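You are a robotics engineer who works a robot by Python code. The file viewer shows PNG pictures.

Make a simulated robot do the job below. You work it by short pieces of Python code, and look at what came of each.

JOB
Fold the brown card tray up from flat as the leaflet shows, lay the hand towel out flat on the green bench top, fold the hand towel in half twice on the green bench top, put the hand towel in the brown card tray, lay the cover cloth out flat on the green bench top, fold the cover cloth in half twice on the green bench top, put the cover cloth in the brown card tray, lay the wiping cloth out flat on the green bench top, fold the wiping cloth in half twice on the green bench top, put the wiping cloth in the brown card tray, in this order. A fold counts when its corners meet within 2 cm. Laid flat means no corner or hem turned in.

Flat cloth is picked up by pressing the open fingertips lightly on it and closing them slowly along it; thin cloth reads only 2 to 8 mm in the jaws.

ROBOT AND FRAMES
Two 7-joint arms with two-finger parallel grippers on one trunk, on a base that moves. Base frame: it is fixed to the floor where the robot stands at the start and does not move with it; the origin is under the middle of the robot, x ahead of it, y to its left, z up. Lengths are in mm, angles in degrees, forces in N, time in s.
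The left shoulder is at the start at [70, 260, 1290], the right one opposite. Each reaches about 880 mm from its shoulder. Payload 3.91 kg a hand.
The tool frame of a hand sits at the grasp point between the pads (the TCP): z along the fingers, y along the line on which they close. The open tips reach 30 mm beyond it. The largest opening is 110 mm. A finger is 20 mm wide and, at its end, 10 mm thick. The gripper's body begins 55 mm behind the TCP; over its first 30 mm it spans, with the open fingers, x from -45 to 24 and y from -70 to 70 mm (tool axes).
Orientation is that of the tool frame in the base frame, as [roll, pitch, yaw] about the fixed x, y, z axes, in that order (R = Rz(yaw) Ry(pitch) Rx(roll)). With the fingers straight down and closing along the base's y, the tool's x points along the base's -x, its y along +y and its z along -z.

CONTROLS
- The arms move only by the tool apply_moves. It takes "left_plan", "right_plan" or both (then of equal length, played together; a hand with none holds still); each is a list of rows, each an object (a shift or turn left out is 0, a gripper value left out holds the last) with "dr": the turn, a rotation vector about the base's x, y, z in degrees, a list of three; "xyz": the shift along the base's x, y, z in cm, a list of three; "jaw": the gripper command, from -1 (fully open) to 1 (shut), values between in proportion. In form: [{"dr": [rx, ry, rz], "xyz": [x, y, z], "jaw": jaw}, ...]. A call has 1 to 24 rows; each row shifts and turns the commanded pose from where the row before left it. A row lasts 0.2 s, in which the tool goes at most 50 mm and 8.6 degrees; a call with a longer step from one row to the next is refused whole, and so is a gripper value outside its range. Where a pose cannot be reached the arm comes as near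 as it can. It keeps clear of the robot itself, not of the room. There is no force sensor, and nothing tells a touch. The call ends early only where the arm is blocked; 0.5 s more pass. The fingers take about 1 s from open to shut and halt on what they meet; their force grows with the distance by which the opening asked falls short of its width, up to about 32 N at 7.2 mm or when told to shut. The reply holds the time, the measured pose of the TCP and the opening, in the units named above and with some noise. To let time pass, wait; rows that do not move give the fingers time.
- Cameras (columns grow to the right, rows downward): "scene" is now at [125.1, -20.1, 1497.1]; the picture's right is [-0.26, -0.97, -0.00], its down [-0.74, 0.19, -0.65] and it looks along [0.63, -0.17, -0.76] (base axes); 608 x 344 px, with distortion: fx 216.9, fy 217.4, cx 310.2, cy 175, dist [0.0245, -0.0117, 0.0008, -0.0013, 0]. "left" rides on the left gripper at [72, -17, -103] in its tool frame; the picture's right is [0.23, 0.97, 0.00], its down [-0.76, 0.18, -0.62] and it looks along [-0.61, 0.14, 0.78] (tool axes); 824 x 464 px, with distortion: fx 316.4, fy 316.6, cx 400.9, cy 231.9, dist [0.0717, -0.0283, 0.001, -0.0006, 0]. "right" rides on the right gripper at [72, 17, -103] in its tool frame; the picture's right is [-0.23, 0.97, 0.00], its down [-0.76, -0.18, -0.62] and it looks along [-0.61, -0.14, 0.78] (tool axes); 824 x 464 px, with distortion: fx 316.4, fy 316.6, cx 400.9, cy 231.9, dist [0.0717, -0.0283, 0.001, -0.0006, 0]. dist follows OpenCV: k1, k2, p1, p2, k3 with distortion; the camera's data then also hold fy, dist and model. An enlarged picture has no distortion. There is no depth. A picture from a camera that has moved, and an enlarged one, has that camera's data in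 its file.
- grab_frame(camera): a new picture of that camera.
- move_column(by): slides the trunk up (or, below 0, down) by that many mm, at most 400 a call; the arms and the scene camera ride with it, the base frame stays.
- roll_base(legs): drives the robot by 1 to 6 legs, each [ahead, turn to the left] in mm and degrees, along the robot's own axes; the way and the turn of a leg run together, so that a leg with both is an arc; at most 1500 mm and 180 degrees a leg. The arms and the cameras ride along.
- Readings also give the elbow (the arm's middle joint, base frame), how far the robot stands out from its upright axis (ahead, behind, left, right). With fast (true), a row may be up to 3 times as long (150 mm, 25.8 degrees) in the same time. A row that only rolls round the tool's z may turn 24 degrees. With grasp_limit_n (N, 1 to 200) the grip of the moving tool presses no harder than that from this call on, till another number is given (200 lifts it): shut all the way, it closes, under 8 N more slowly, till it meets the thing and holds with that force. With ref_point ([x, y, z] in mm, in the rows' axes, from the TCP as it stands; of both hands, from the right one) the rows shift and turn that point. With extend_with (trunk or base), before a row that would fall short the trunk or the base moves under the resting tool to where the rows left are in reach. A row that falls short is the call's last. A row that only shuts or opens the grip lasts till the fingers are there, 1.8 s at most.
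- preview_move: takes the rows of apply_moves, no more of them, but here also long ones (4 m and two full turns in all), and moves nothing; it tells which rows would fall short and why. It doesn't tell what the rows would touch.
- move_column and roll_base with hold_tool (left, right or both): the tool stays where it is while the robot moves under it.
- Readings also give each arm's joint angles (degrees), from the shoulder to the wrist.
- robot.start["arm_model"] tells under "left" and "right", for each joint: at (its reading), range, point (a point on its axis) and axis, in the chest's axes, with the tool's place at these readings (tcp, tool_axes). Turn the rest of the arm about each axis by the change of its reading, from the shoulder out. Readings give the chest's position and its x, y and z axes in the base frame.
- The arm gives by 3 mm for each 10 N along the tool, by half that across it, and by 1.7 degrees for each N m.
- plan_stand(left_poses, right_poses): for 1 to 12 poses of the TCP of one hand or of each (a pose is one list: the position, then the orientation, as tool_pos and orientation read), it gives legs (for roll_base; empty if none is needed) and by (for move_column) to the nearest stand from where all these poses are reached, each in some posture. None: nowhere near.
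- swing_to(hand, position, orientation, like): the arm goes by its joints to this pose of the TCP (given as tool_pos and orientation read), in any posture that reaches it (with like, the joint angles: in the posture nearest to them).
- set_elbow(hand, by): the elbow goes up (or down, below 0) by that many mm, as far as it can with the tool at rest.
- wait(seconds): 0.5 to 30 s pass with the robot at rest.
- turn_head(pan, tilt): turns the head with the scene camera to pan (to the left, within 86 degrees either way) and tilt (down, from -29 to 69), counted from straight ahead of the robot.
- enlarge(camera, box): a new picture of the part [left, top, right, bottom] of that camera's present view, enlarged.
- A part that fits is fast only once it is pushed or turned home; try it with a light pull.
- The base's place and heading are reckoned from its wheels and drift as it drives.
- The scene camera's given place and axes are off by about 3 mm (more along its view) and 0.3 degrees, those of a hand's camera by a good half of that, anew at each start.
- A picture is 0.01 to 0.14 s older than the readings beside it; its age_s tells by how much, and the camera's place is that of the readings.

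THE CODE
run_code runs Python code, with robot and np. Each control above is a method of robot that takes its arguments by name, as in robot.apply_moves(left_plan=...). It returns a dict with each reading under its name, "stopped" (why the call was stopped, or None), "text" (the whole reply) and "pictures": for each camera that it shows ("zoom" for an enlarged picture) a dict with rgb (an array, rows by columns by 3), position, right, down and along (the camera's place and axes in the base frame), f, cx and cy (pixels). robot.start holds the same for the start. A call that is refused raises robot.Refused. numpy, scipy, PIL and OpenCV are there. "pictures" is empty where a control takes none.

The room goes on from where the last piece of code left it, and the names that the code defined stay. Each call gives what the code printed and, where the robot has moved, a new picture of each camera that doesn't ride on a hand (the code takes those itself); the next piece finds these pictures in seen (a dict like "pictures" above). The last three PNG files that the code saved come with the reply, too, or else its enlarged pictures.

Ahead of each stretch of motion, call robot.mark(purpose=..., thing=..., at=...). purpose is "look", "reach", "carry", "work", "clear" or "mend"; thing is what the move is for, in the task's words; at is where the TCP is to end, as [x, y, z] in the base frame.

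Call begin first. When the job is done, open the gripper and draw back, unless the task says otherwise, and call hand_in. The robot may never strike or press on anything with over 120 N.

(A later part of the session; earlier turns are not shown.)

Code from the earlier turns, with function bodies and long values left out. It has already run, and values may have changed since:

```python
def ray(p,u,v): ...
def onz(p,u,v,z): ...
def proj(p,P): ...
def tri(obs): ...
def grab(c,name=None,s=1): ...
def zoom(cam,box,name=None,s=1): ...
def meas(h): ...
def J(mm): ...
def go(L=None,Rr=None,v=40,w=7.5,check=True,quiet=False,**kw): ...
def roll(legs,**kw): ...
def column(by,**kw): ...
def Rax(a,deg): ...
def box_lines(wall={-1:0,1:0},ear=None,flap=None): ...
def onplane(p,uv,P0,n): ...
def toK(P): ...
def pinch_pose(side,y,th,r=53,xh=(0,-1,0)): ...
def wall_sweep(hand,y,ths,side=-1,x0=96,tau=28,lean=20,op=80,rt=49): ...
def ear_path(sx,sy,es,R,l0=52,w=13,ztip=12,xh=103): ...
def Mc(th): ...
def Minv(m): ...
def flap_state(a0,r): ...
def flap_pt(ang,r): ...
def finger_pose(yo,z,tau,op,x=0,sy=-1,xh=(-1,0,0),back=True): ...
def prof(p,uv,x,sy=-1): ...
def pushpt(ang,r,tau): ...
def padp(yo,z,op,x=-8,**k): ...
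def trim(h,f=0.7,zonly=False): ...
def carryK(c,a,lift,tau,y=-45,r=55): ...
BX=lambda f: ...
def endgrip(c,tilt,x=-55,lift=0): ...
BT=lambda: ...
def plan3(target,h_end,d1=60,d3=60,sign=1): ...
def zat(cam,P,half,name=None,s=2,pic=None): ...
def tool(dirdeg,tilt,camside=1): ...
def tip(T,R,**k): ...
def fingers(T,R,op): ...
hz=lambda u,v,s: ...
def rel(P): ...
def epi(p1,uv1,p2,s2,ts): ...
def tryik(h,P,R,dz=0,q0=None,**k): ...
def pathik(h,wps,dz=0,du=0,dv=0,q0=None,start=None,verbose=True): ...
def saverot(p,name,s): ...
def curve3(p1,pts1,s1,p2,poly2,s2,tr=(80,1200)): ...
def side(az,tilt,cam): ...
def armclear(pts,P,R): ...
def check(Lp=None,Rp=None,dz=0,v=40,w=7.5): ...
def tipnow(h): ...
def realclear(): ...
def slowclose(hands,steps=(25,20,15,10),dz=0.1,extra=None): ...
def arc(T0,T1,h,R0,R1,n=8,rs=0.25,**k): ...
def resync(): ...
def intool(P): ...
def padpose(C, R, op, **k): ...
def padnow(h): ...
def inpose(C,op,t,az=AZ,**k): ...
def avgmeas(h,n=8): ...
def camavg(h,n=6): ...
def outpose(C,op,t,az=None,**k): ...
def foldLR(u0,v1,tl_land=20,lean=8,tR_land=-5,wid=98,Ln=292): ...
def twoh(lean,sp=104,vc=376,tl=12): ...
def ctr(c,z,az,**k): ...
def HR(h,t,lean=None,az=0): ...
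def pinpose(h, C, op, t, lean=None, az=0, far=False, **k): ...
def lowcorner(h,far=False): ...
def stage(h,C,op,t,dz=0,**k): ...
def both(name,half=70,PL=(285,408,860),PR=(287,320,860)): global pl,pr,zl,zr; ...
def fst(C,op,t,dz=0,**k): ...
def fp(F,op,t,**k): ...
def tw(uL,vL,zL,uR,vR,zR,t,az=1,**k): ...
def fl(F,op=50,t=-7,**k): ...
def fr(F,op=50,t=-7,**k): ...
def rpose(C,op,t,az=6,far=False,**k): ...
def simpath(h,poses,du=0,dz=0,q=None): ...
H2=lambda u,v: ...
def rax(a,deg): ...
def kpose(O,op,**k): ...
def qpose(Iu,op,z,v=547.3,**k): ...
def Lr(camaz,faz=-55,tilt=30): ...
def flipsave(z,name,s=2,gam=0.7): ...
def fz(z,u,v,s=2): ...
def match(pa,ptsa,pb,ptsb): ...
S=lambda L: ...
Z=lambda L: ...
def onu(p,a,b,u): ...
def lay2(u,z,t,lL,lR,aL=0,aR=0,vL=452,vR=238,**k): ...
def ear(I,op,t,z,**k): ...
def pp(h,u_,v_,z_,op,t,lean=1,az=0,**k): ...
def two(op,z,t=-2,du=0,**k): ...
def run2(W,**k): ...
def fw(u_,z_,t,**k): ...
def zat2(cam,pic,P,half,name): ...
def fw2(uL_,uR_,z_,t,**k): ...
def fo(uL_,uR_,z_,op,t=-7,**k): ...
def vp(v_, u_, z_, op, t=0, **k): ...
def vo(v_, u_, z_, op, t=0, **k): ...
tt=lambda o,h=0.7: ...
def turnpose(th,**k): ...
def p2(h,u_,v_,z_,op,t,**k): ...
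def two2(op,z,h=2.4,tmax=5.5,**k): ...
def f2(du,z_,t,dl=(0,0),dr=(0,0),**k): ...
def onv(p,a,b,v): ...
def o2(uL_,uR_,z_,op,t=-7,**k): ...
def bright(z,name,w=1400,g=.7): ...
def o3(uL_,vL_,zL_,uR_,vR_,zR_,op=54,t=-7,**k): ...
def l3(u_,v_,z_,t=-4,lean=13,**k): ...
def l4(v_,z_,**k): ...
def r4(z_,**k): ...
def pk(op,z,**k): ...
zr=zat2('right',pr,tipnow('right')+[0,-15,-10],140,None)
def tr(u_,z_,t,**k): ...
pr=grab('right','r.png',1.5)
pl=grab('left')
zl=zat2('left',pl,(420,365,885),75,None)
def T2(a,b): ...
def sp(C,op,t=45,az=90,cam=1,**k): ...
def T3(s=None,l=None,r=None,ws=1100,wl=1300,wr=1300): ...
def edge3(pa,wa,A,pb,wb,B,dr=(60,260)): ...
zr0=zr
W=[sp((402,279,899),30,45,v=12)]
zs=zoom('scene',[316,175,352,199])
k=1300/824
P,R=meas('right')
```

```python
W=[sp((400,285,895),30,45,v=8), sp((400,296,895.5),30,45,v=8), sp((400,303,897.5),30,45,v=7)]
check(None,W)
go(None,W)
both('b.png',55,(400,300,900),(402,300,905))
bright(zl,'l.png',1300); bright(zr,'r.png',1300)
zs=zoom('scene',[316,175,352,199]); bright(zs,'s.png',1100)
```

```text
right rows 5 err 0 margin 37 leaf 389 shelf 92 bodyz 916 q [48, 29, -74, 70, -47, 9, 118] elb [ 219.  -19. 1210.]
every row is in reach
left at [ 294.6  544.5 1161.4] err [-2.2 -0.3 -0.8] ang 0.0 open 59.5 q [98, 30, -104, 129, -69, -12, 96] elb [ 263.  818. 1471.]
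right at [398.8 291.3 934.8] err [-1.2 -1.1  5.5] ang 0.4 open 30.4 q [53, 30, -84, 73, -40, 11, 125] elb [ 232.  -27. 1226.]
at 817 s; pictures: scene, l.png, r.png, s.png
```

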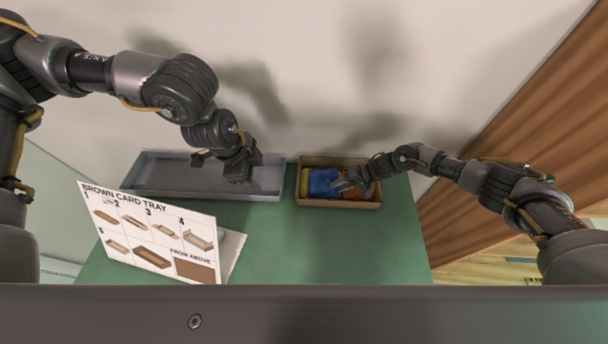

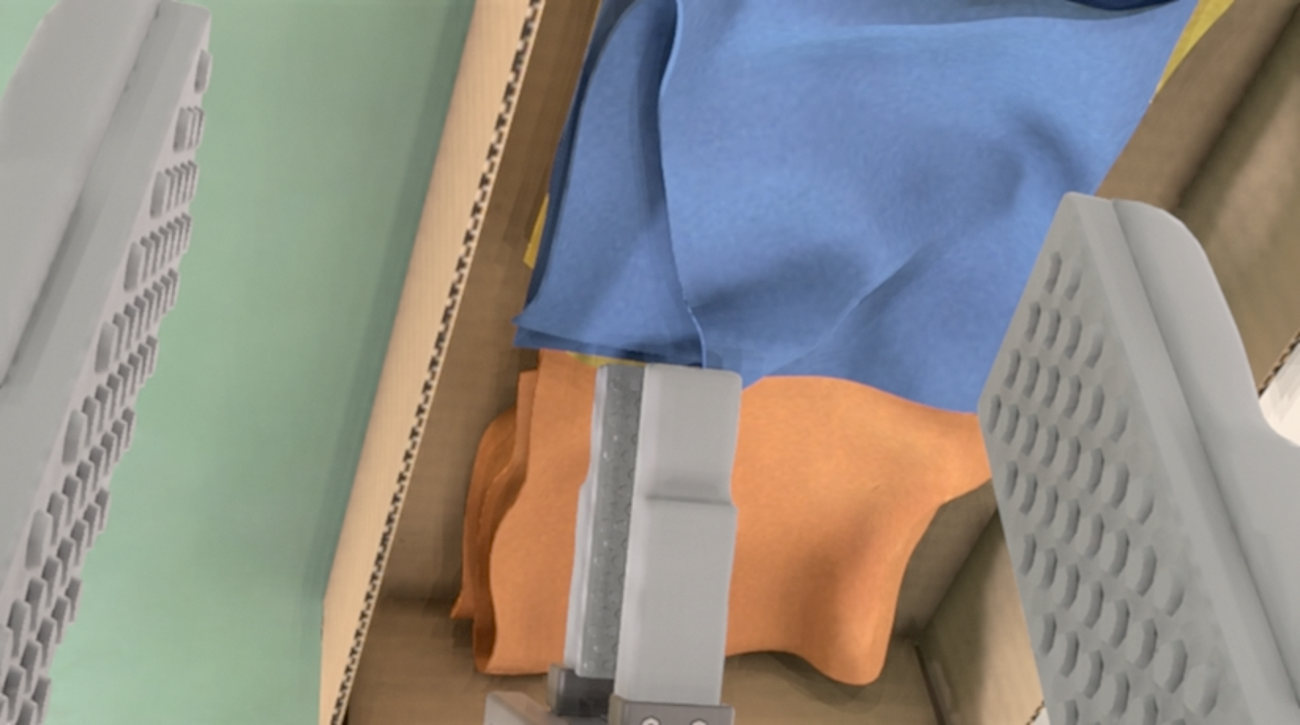

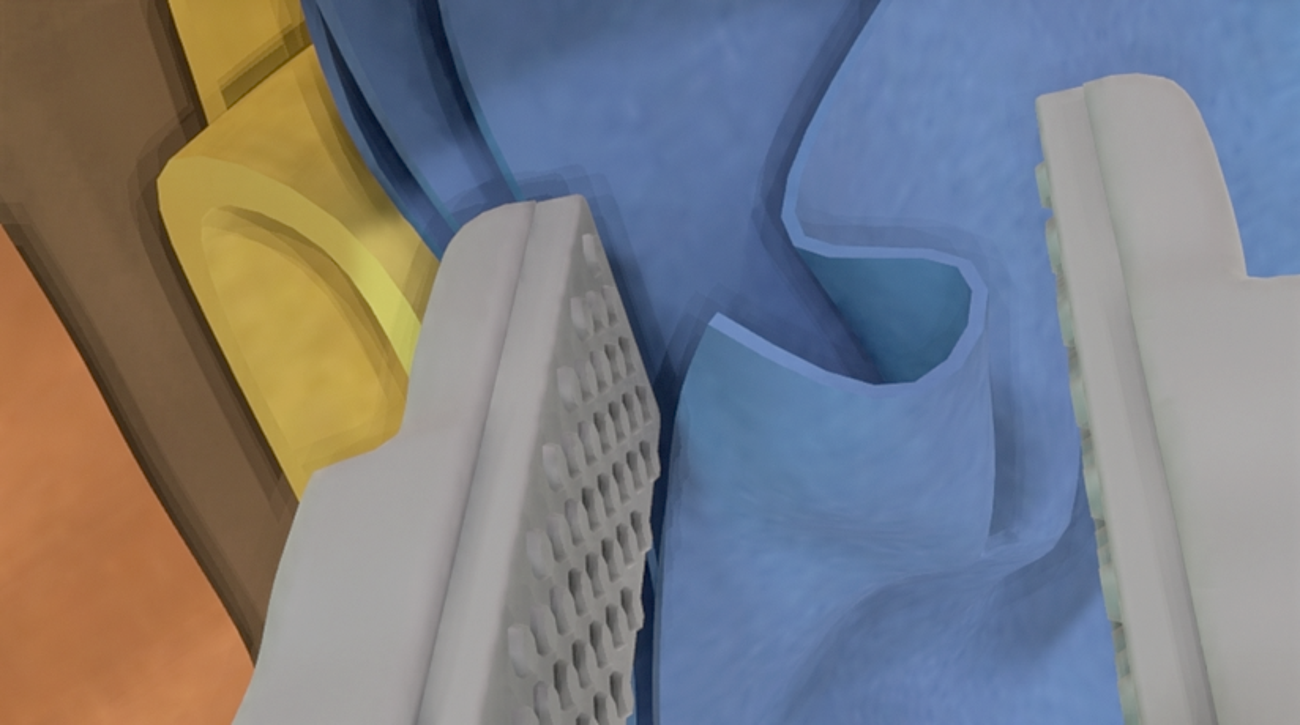

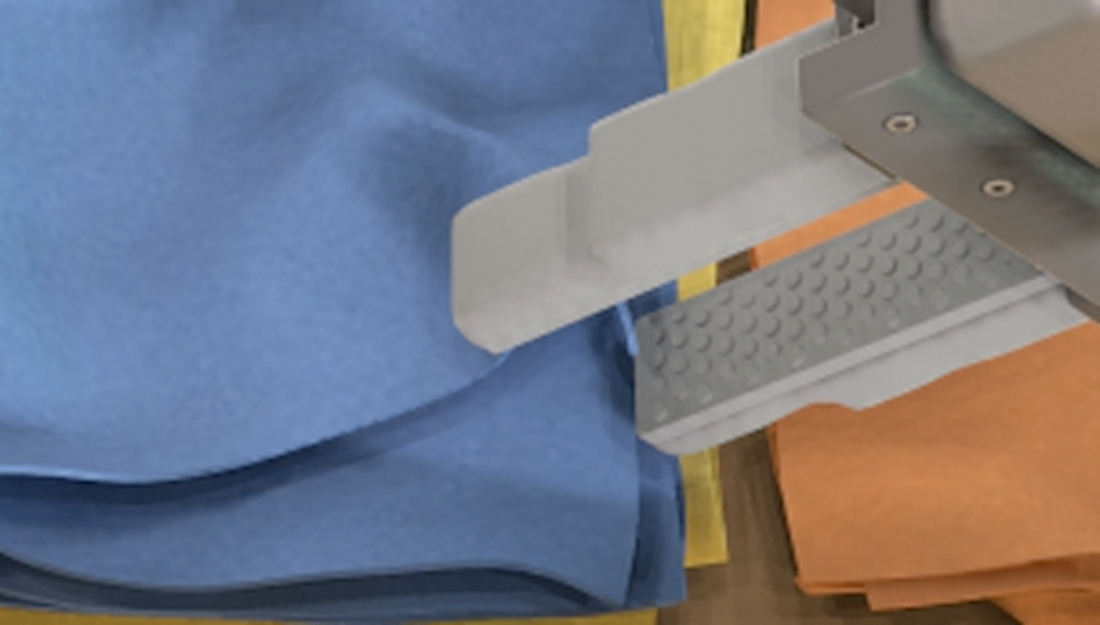

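```python
print('pad near', T3((638,435),None,(583,196)), 'pad far', T3((636,320),None,(660,415)))
print('corner', T3((633,355),None,(714,318)))
print('foot', T3((508,355),(690,308),(790,225)))
print('hem'); edge3(zr,1300,[(830,90),(795,170),(790,225),(830,250),(900,254),(960,260),(982,290),(972,340),(920,383),(850,382)],zl,1300,[(662,100),(668,200),(680,275),(690,308),(700,330),(704,350),(706,367),(700,390),(690,405)],dr=(100,170))
for zz in (905,910,915,920): print(zz, onz(zr,982/k,290/k,zz).round(1), onz(zr,992/k,535/k,zz).round(1), onz(zr,660/k,600/k,zz-12).round(1))
bright(pr,'r.png',1500)
```

```text
pad near (array([387.3, 298.9, 905.8]), [0.2, 0.2]) pad far (array([405.8, 298.8, 906.3]), [0.2, 0.2])
corner (array([395.5, 300.3, 914.6]), [0.2, 0.2])
foot (array([403.2, 318.2, 900.3]), [1.2, 1.2, 1.0])
hem
(830, 90) [396.3 328.4 897.3] 7.5
(795, 170) [401.  323.6 896.5] 0.8
(790, 225) [403.4 320.  898.8] 0.2
(830, 250) [404.2 319.5 903.6] 0.2
(900, 254) [404.2 321.4 909.5] 0.1
(960, 260) [403.9 322.4 915. ] 0.2
(982, 290) [404.6 320.7 918.6] 0.1
(972, 340) [404.7 315.5 922.3] 0.1
(920, 383) [404.1 309.3 923.2] 1.7
(850, 382) [408.2 310.9 913.2] 0.2
905 [415.4 332.7 905. ] [438.  327.6 905. ] [430.4 300.7 893. ]
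910 [411.4 328.3 910. ] [433.1 323.5 910. ] [426.2 298.  898. ]
915 [407.5 323.9 915. ] [428.1 319.3 915. ] [422.  295.3 903. ]
920 [403.5 319.5 920. ] [423.1 315.1 920. ] [417.8 292.6 908. ]
at 817 s; pictures: r.png
```

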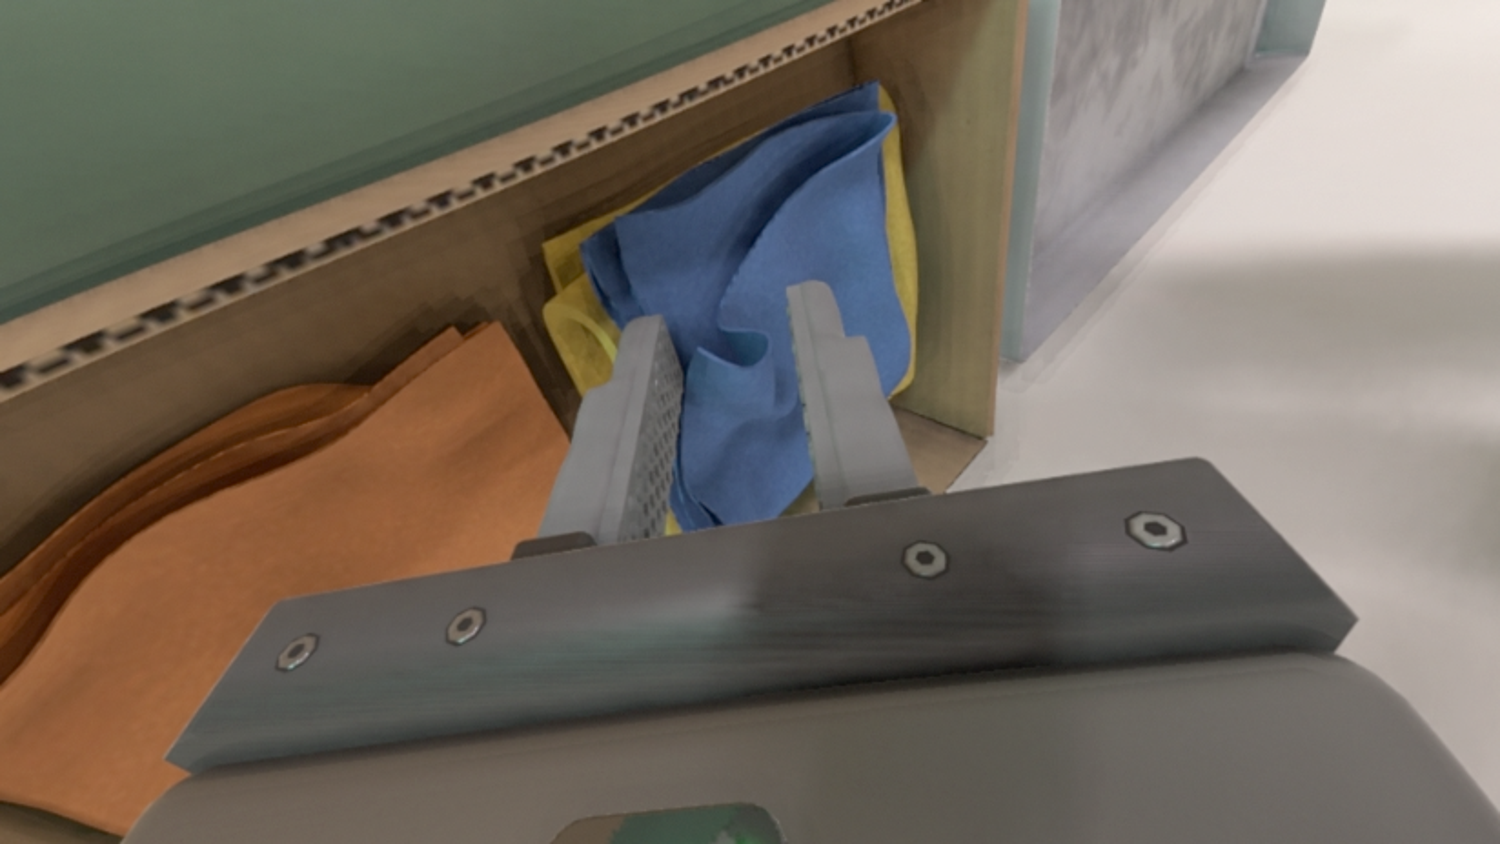

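```python
W=[sp((408,302,895.5),30,20,v=8), sp((408,307,895),16,20,n=2), sp((408,311,895),3,20,n=2,j=1), sp((408,311,895),3,20,n=1,j=1)]
check(None,W)
go(None,W)
both('b.png',75,(420,330,895),(410,315,905))
bright(zl,'l.png',1300); bright(zr,'r.png',1300)
zs=zoom('scene',[300,160,356,200]); bright(zs,'s.png',1100)
```

```text
right rows 9 err 0 margin 22 leaf 356 shelf 111 bodyz 928 q [55, 19, -77, 68, -62, -15, 128] elb [ 258.   41. 1230.]
every row is in reach
left at [ 294.6  544.6 1161.4] err [-2.2 -0.2 -0.8] ang 0.0 open 59.5 q [98, 30, -104, 129, -69, -12, 96] elb [ 263.  818. 1471.]
right at [407.6 303.1 926.9] err [-0.4  1.   3.2] ang 0.4 open 2.7 q [62, 20, -90, 71, -56, -9, 136] elb [ 270.   38. 1255.]
at 819 s; pictures: scene, l.png, r.png, s.png
```

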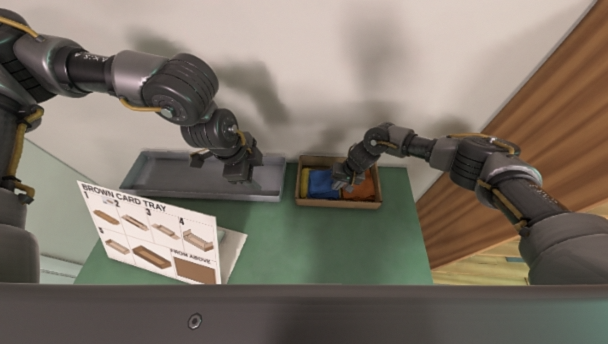

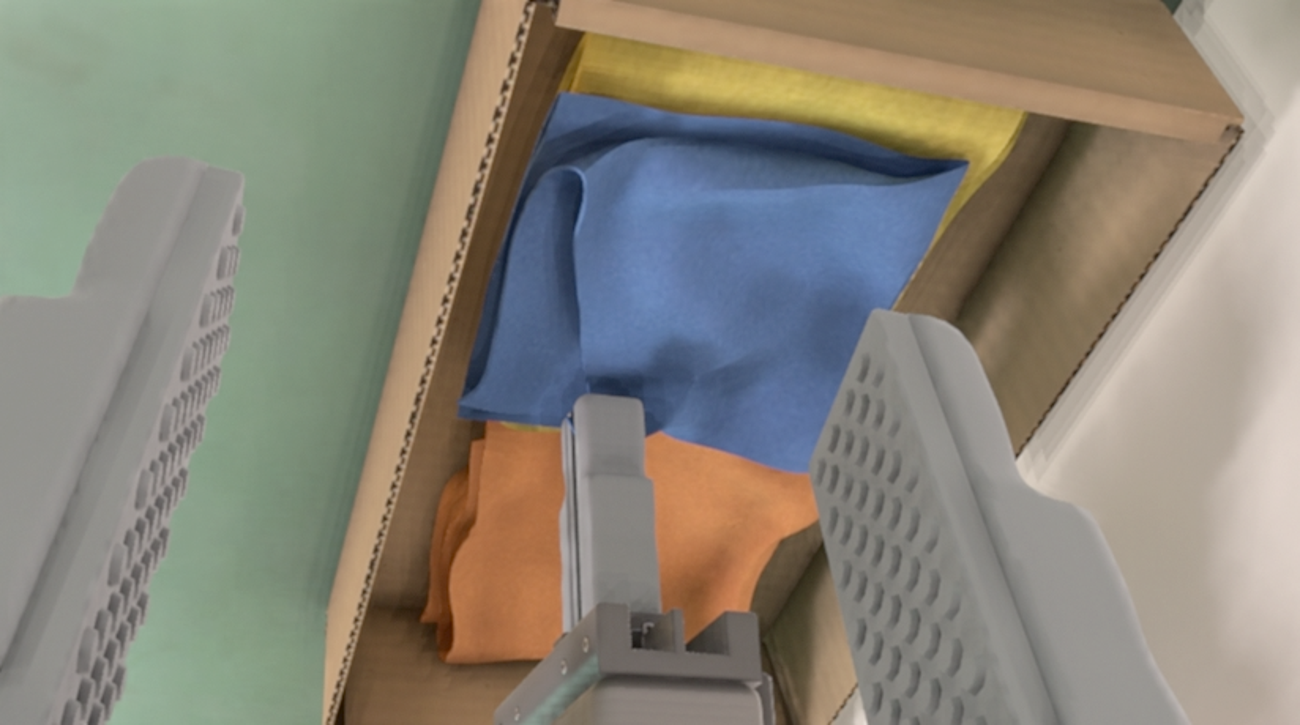

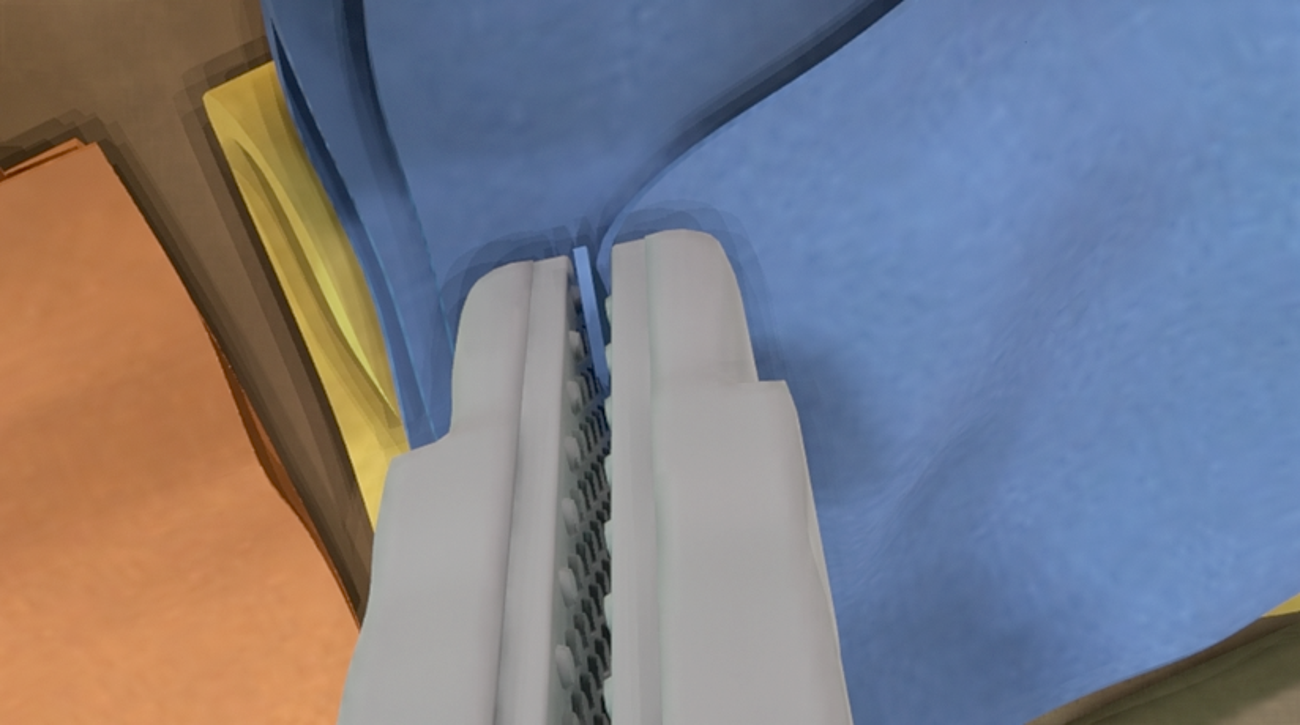

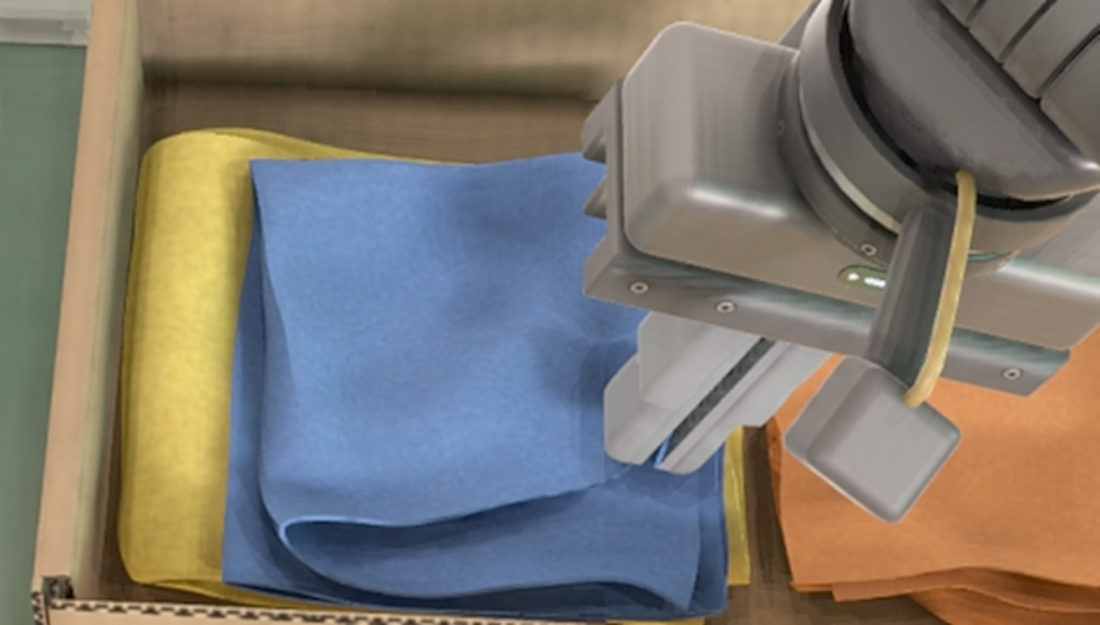

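```python
W=[sp((405,311,902),3,20,j=1,v=8), sp((393,311,902),3,20,j=1,v=7)]
check(None,W)
go(None,W)
both('b.png',75,(420,330,895),(400,315,900))
bright(zl,'l.png',1300); bright(pr,'r.png',1300)
zs=zoom('scene',[300,162,356,202]); bright(zs,'s.png',1100)
```

```text
right rows 3 err 0 margin 24 leaf 351 shelf 151 bodyz 958 q [57, 22, -83, 75, -60, -14, 135] elb [ 261.   27. 1241.]
every row is in reach
left at [ 294.6  544.5 1161.4] err [-2.2 -0.3 -0.8] ang 0.0 open 59.5 q [98, 30, -104, 129, -69, -12, 96] elb [ 263.  818. 1471.]
right at [392.2 302.1 933.7] err [-0.8 -0.1  3. ] ang 0.4 open 2.7 q [61, 22, -89, 77, -57, -11, 138] elb [ 270.   25. 1255.]
at 821 s; pictures: scene, l.png, r.png, s.png
```

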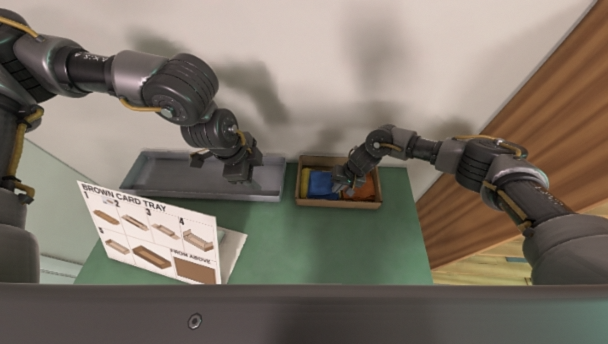

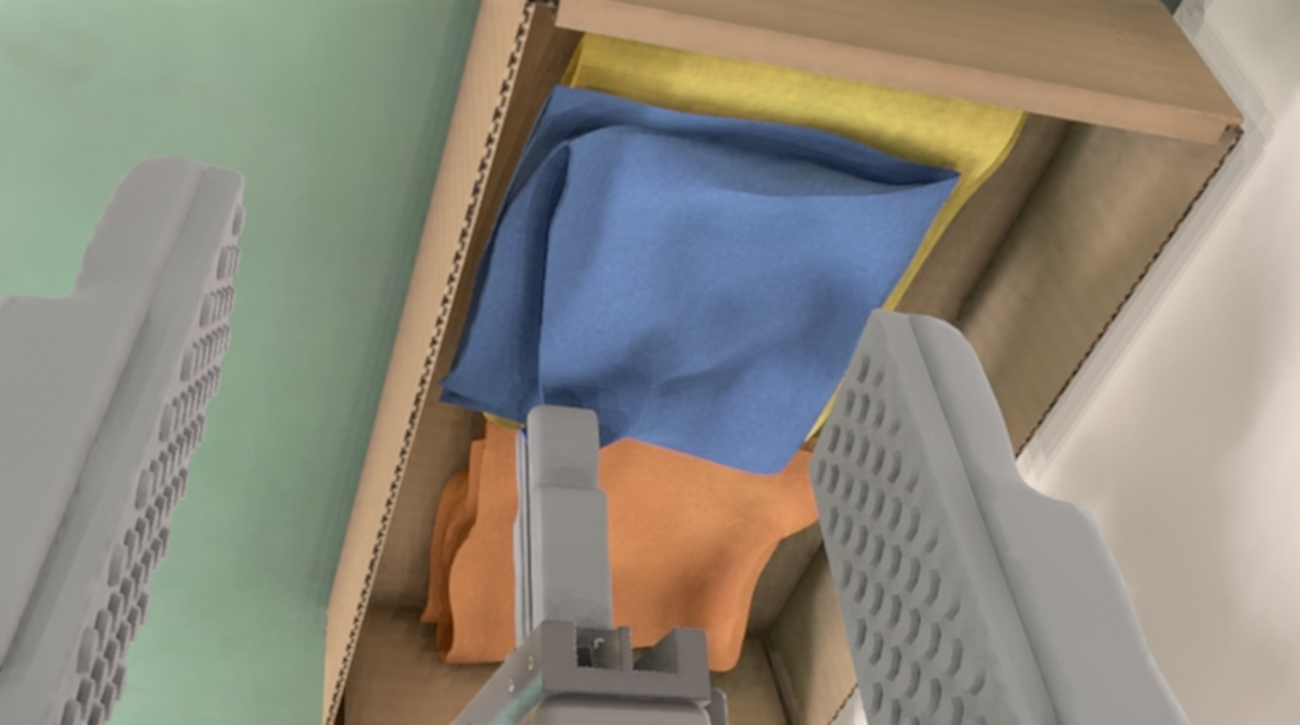

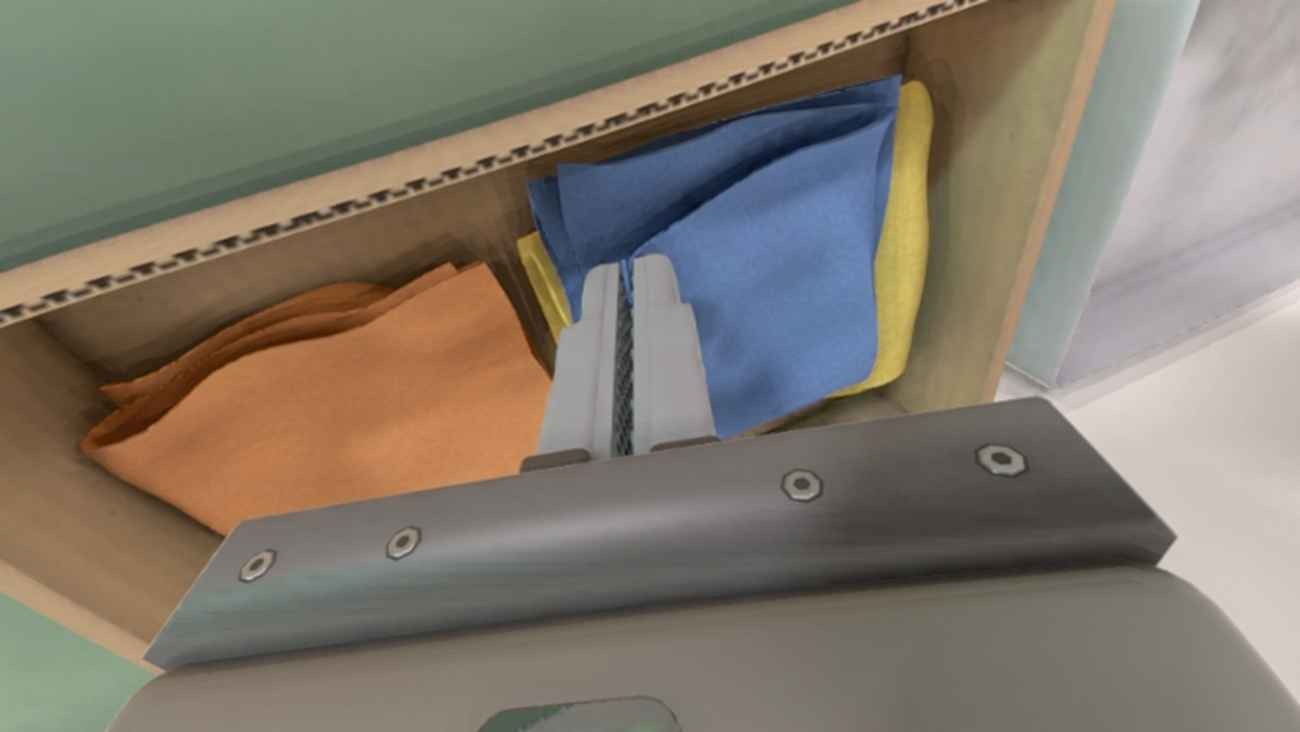

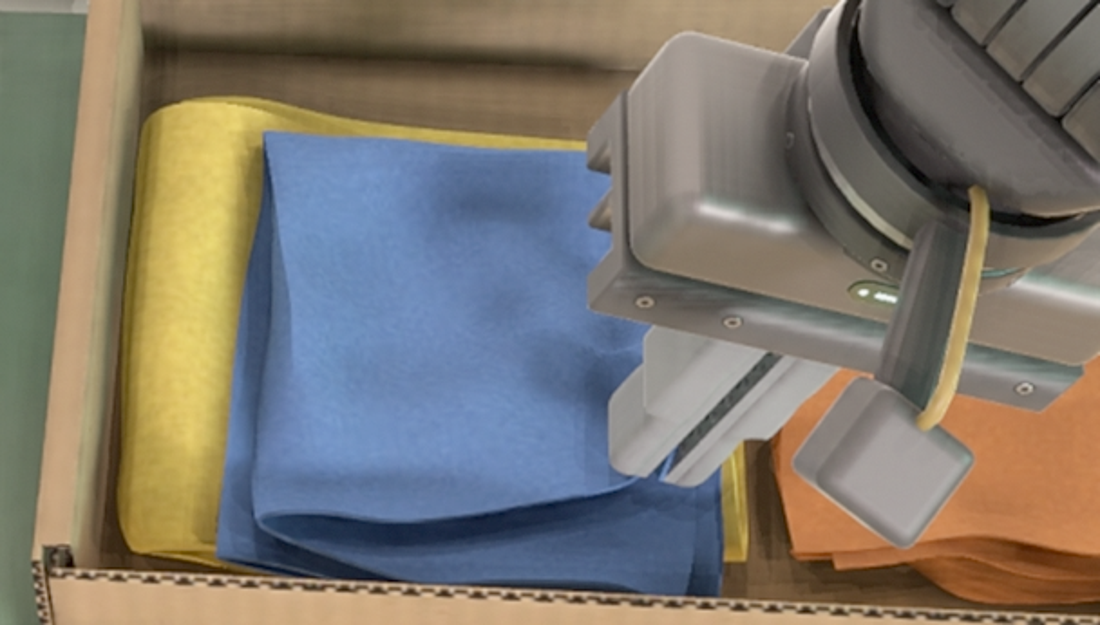

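```python
zr=pr
print('c2',T3(None,(441,385),(557,163)),'c3',T3(None,(440,400),(527,184)))
print('top corner',T3((661,478),None,(621,262)))
print('nl',T3((218,555),(555,85),(901,75)),'fl',T3((264,132),(960,174),None),'loop',T3((258,520),(568,147),(893,118)))
for zz in (882,886,890,894): print(zz,onz(zl,772/k,473/k,zz).round(1))
zr=zat2('right',pr,(368,305,900),50,None); bright(zr,'r.png',1300)
zl=zat2('left',pl,(425,310,895),45,None); bright(zl,'l.png',1300)
```

```text
c2 (array([357.8, 305.4, 889.2]), [0.1, 0.1]) c3 (array([360.5, 295.7, 886. ]), [0.7, 0.7])
top corner (array([376.9, 309.2, 919. ]), [1.0, 1.0])
nl (array([366.4, 416. , 890.1]), [1.7, 1.3, 1.4]) fl (array([492.3, 408.3, 888. ]), [0.1, 0.1]) loop (array([372.2, 405.3, 900.6]), [1.7, 1.3, 2.8])
882 [486.5 272.8 882. ]
886 [484.  276.7 886. ]
890 [481.6 280.7 890. ]
894 [479.1 284.6 894. ]
at 821 s; pictures: r.png, l.png
```

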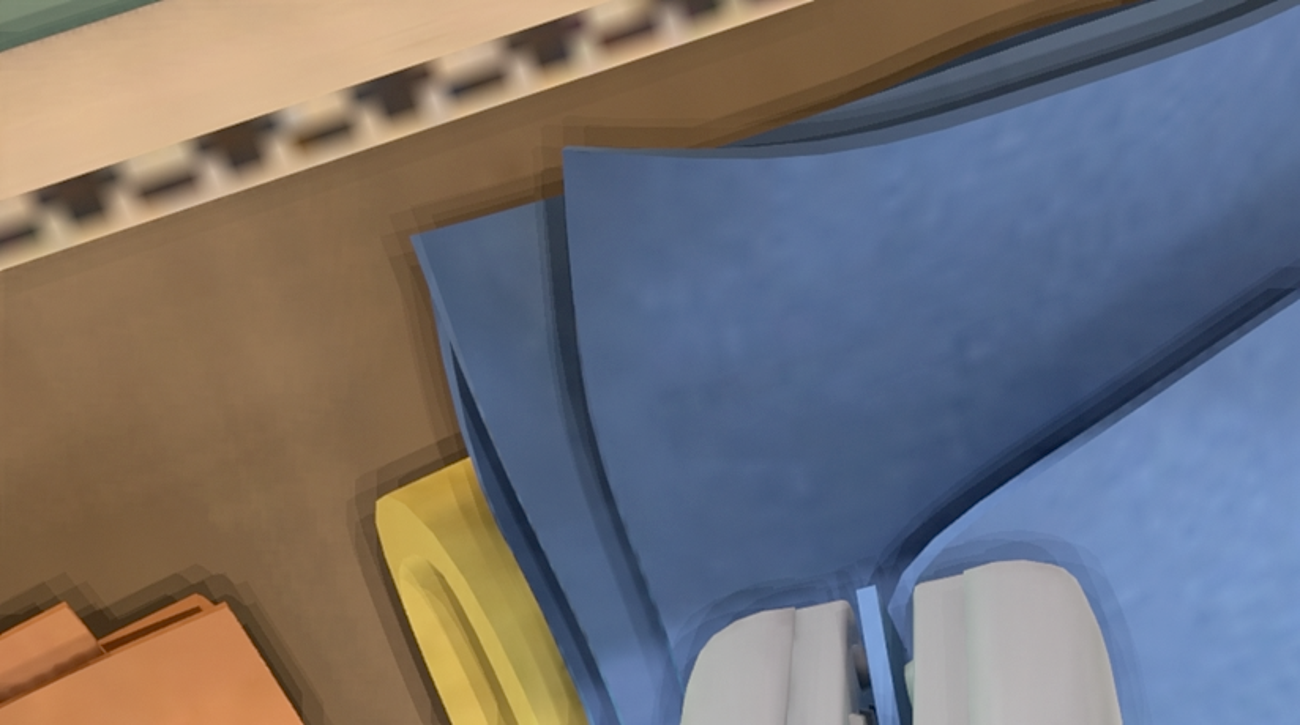

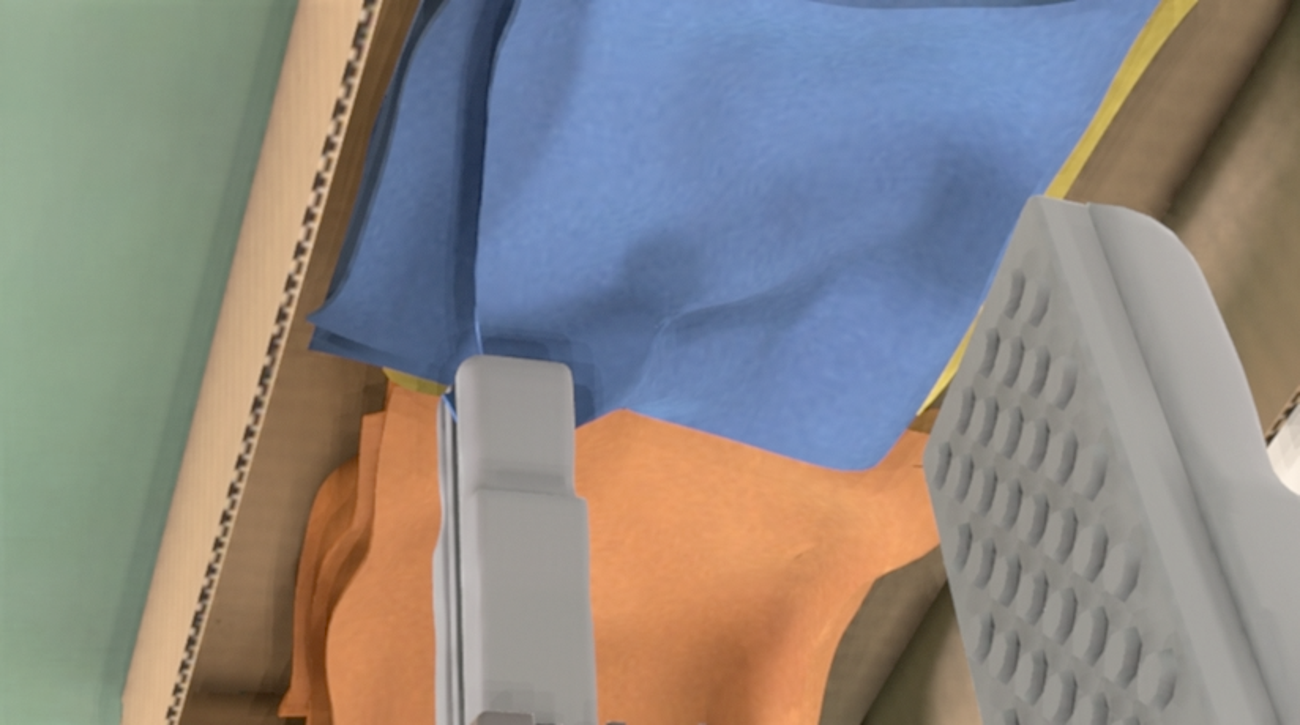

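```python
W=[sp((391,326,900),3,20,j=1,v=6)]
check(None,W)
go(None,W)
def look(PL=(420,330,895),PR=(385,340,900),hr=110):
    global zl,zr,zs,pl,pr
    pl=grab('left'); pr=grab('right'); zl=zat2('left',pl,PL,75,None); zr=zat2('right',pr,PR,hr,None)
    bright(zl,'l.png',1300); bright(zr,'r.png',1300)
    zs=zoom('scene',[300,162,356,202]); bright(zs,'s.png',1100)
look()
```

```text
right rows 3 err 0 margin 24 leaf 338 shelf 155 bodyz 956 q [57, 20, -83, 74, -60, -15, 135] elb [ 262.   39. 1238.]
every row is in reach
left at [ 294.6  544.6 1161.4] err [-2.2 -0.2 -0.8] ang 0.0 open 59.5 q [98, 30, -104, 129, -69, -12, 96] elb [ 263.  818. 1471.]
right at [389.4 319.2 932.3] err [-1.6  2.   3.6] ang 0.4 open 2.7 q [61, 20, -90, 76, -56, -12, 140] elb [ 271.   41. 1252.]
at 822 s; pictures: scene, l.png, r.png, s.png
```

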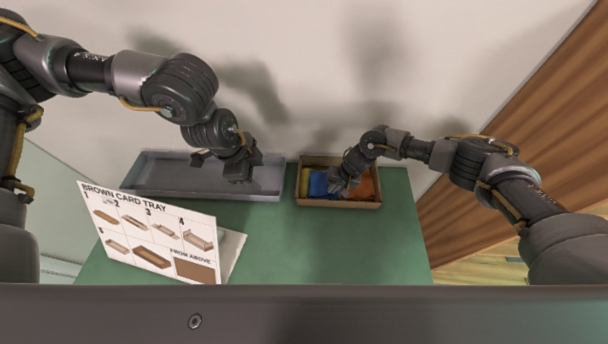

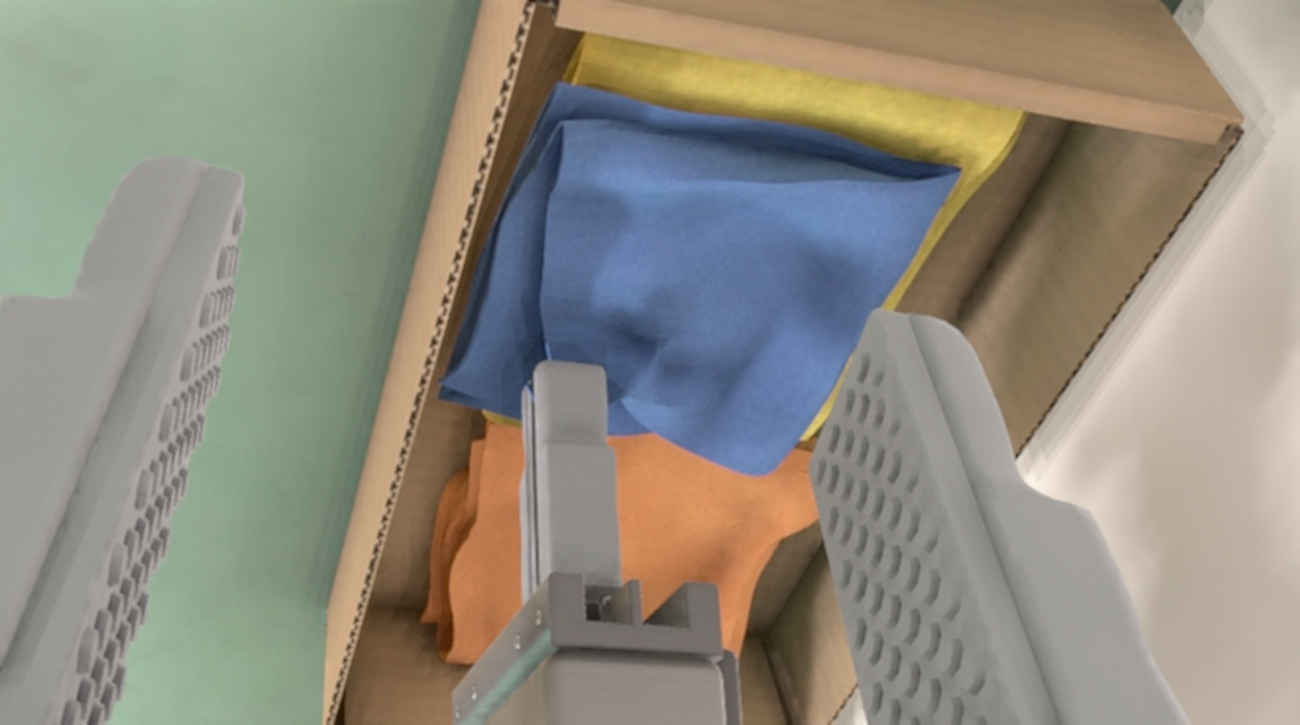

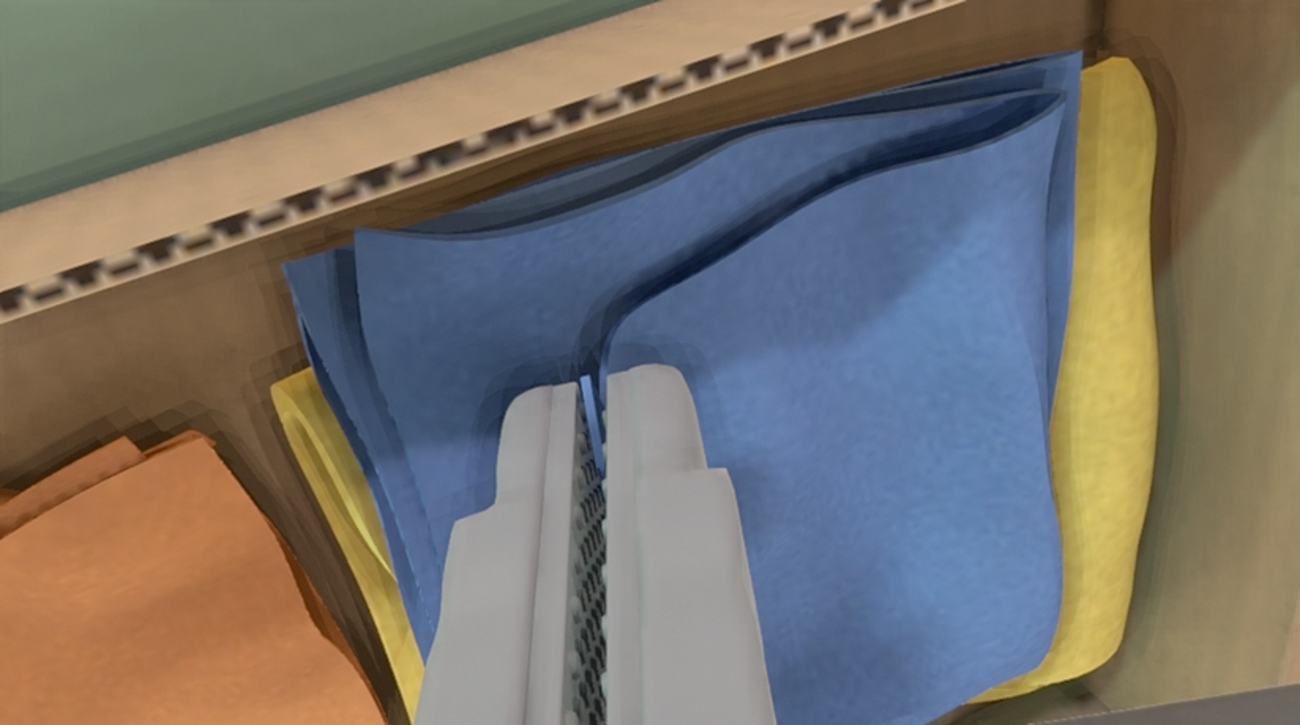

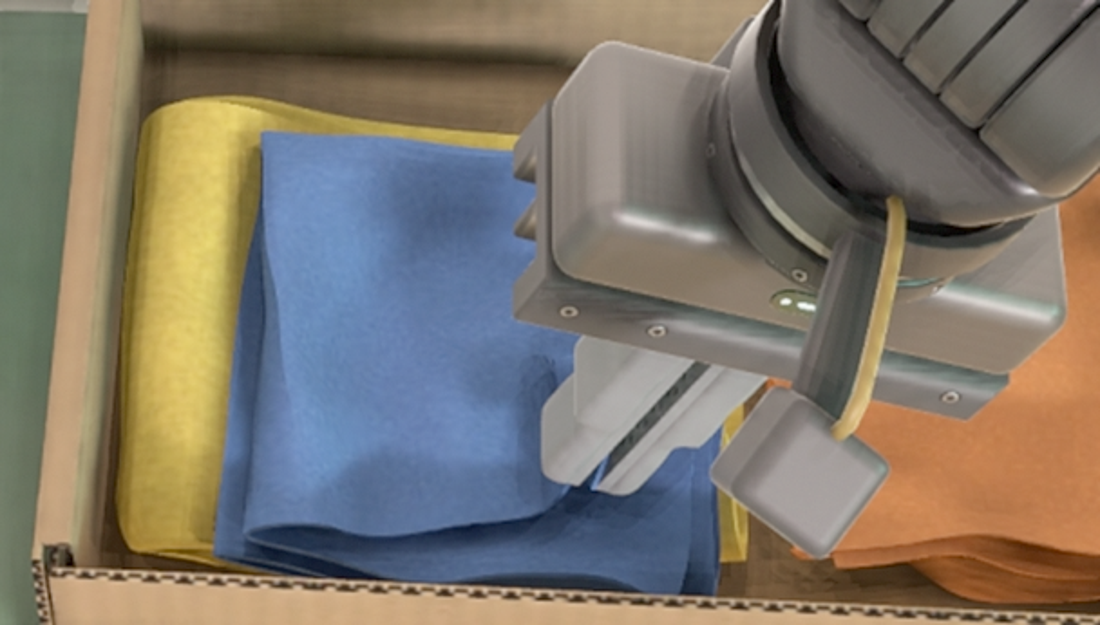

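```python
def lp(C,op,t=0,az=90,cam=1,**k):
    R=side(az,t,cam); d=np.array([np.cos(np.radians(az)),np.sin(np.radians(az)),0]); yh=R[:,1]*np.sign(R[:,1]@d); k.setdefault('j',J(op))
    return tip(np.array(C,float)-yh*op/2,R,**k)
W=[lp((390,329,901),20,10,n=2), lp((389,329,903),56,0,n=4)]
check(None,W)
```

```text
right rows 6 err 0 margin 9 leaf 327 shelf 178 bodyz 964 q [63, 11, -89, 68, -75, -23, 147] elb [ 286.  100. 1261.]
every row is in reach
at 822 s; pictures: scene
```

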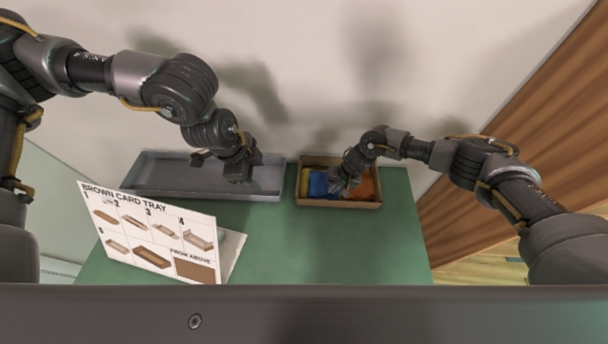

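```python
W=[lp((390,329,901),20,12,n=2), lp((389,329,903),52,5,n=3)]
check(None,W)
go(None,W)
look(PR=(385,320,900),hr=90)
```

```text
right rows 5 err 0 margin 12 leaf 332 shelf 174 bodyz 962 q [61, 14, -87, 71, -72, -22, 144] elb [ 280.   78. 1254.]
every row is in reach
left at [ 294.7  544.8 1161.3] err [-2.2 -0.  -0.9] ang 0.0 open 59.5 q [98, 30, -104, 129, -69, -12, 96] elb [ 263.  818. 1471.]
right at [388.4 301.5 933.8] err [-0.6  1.   3.2] ang 0.3 open 51.7 q [65, 14, -94, 73, -68, -18, 148] elb [ 290.   74. 1272.]
at 823 s; pictures: scene, l.png, r.png, s.png
```

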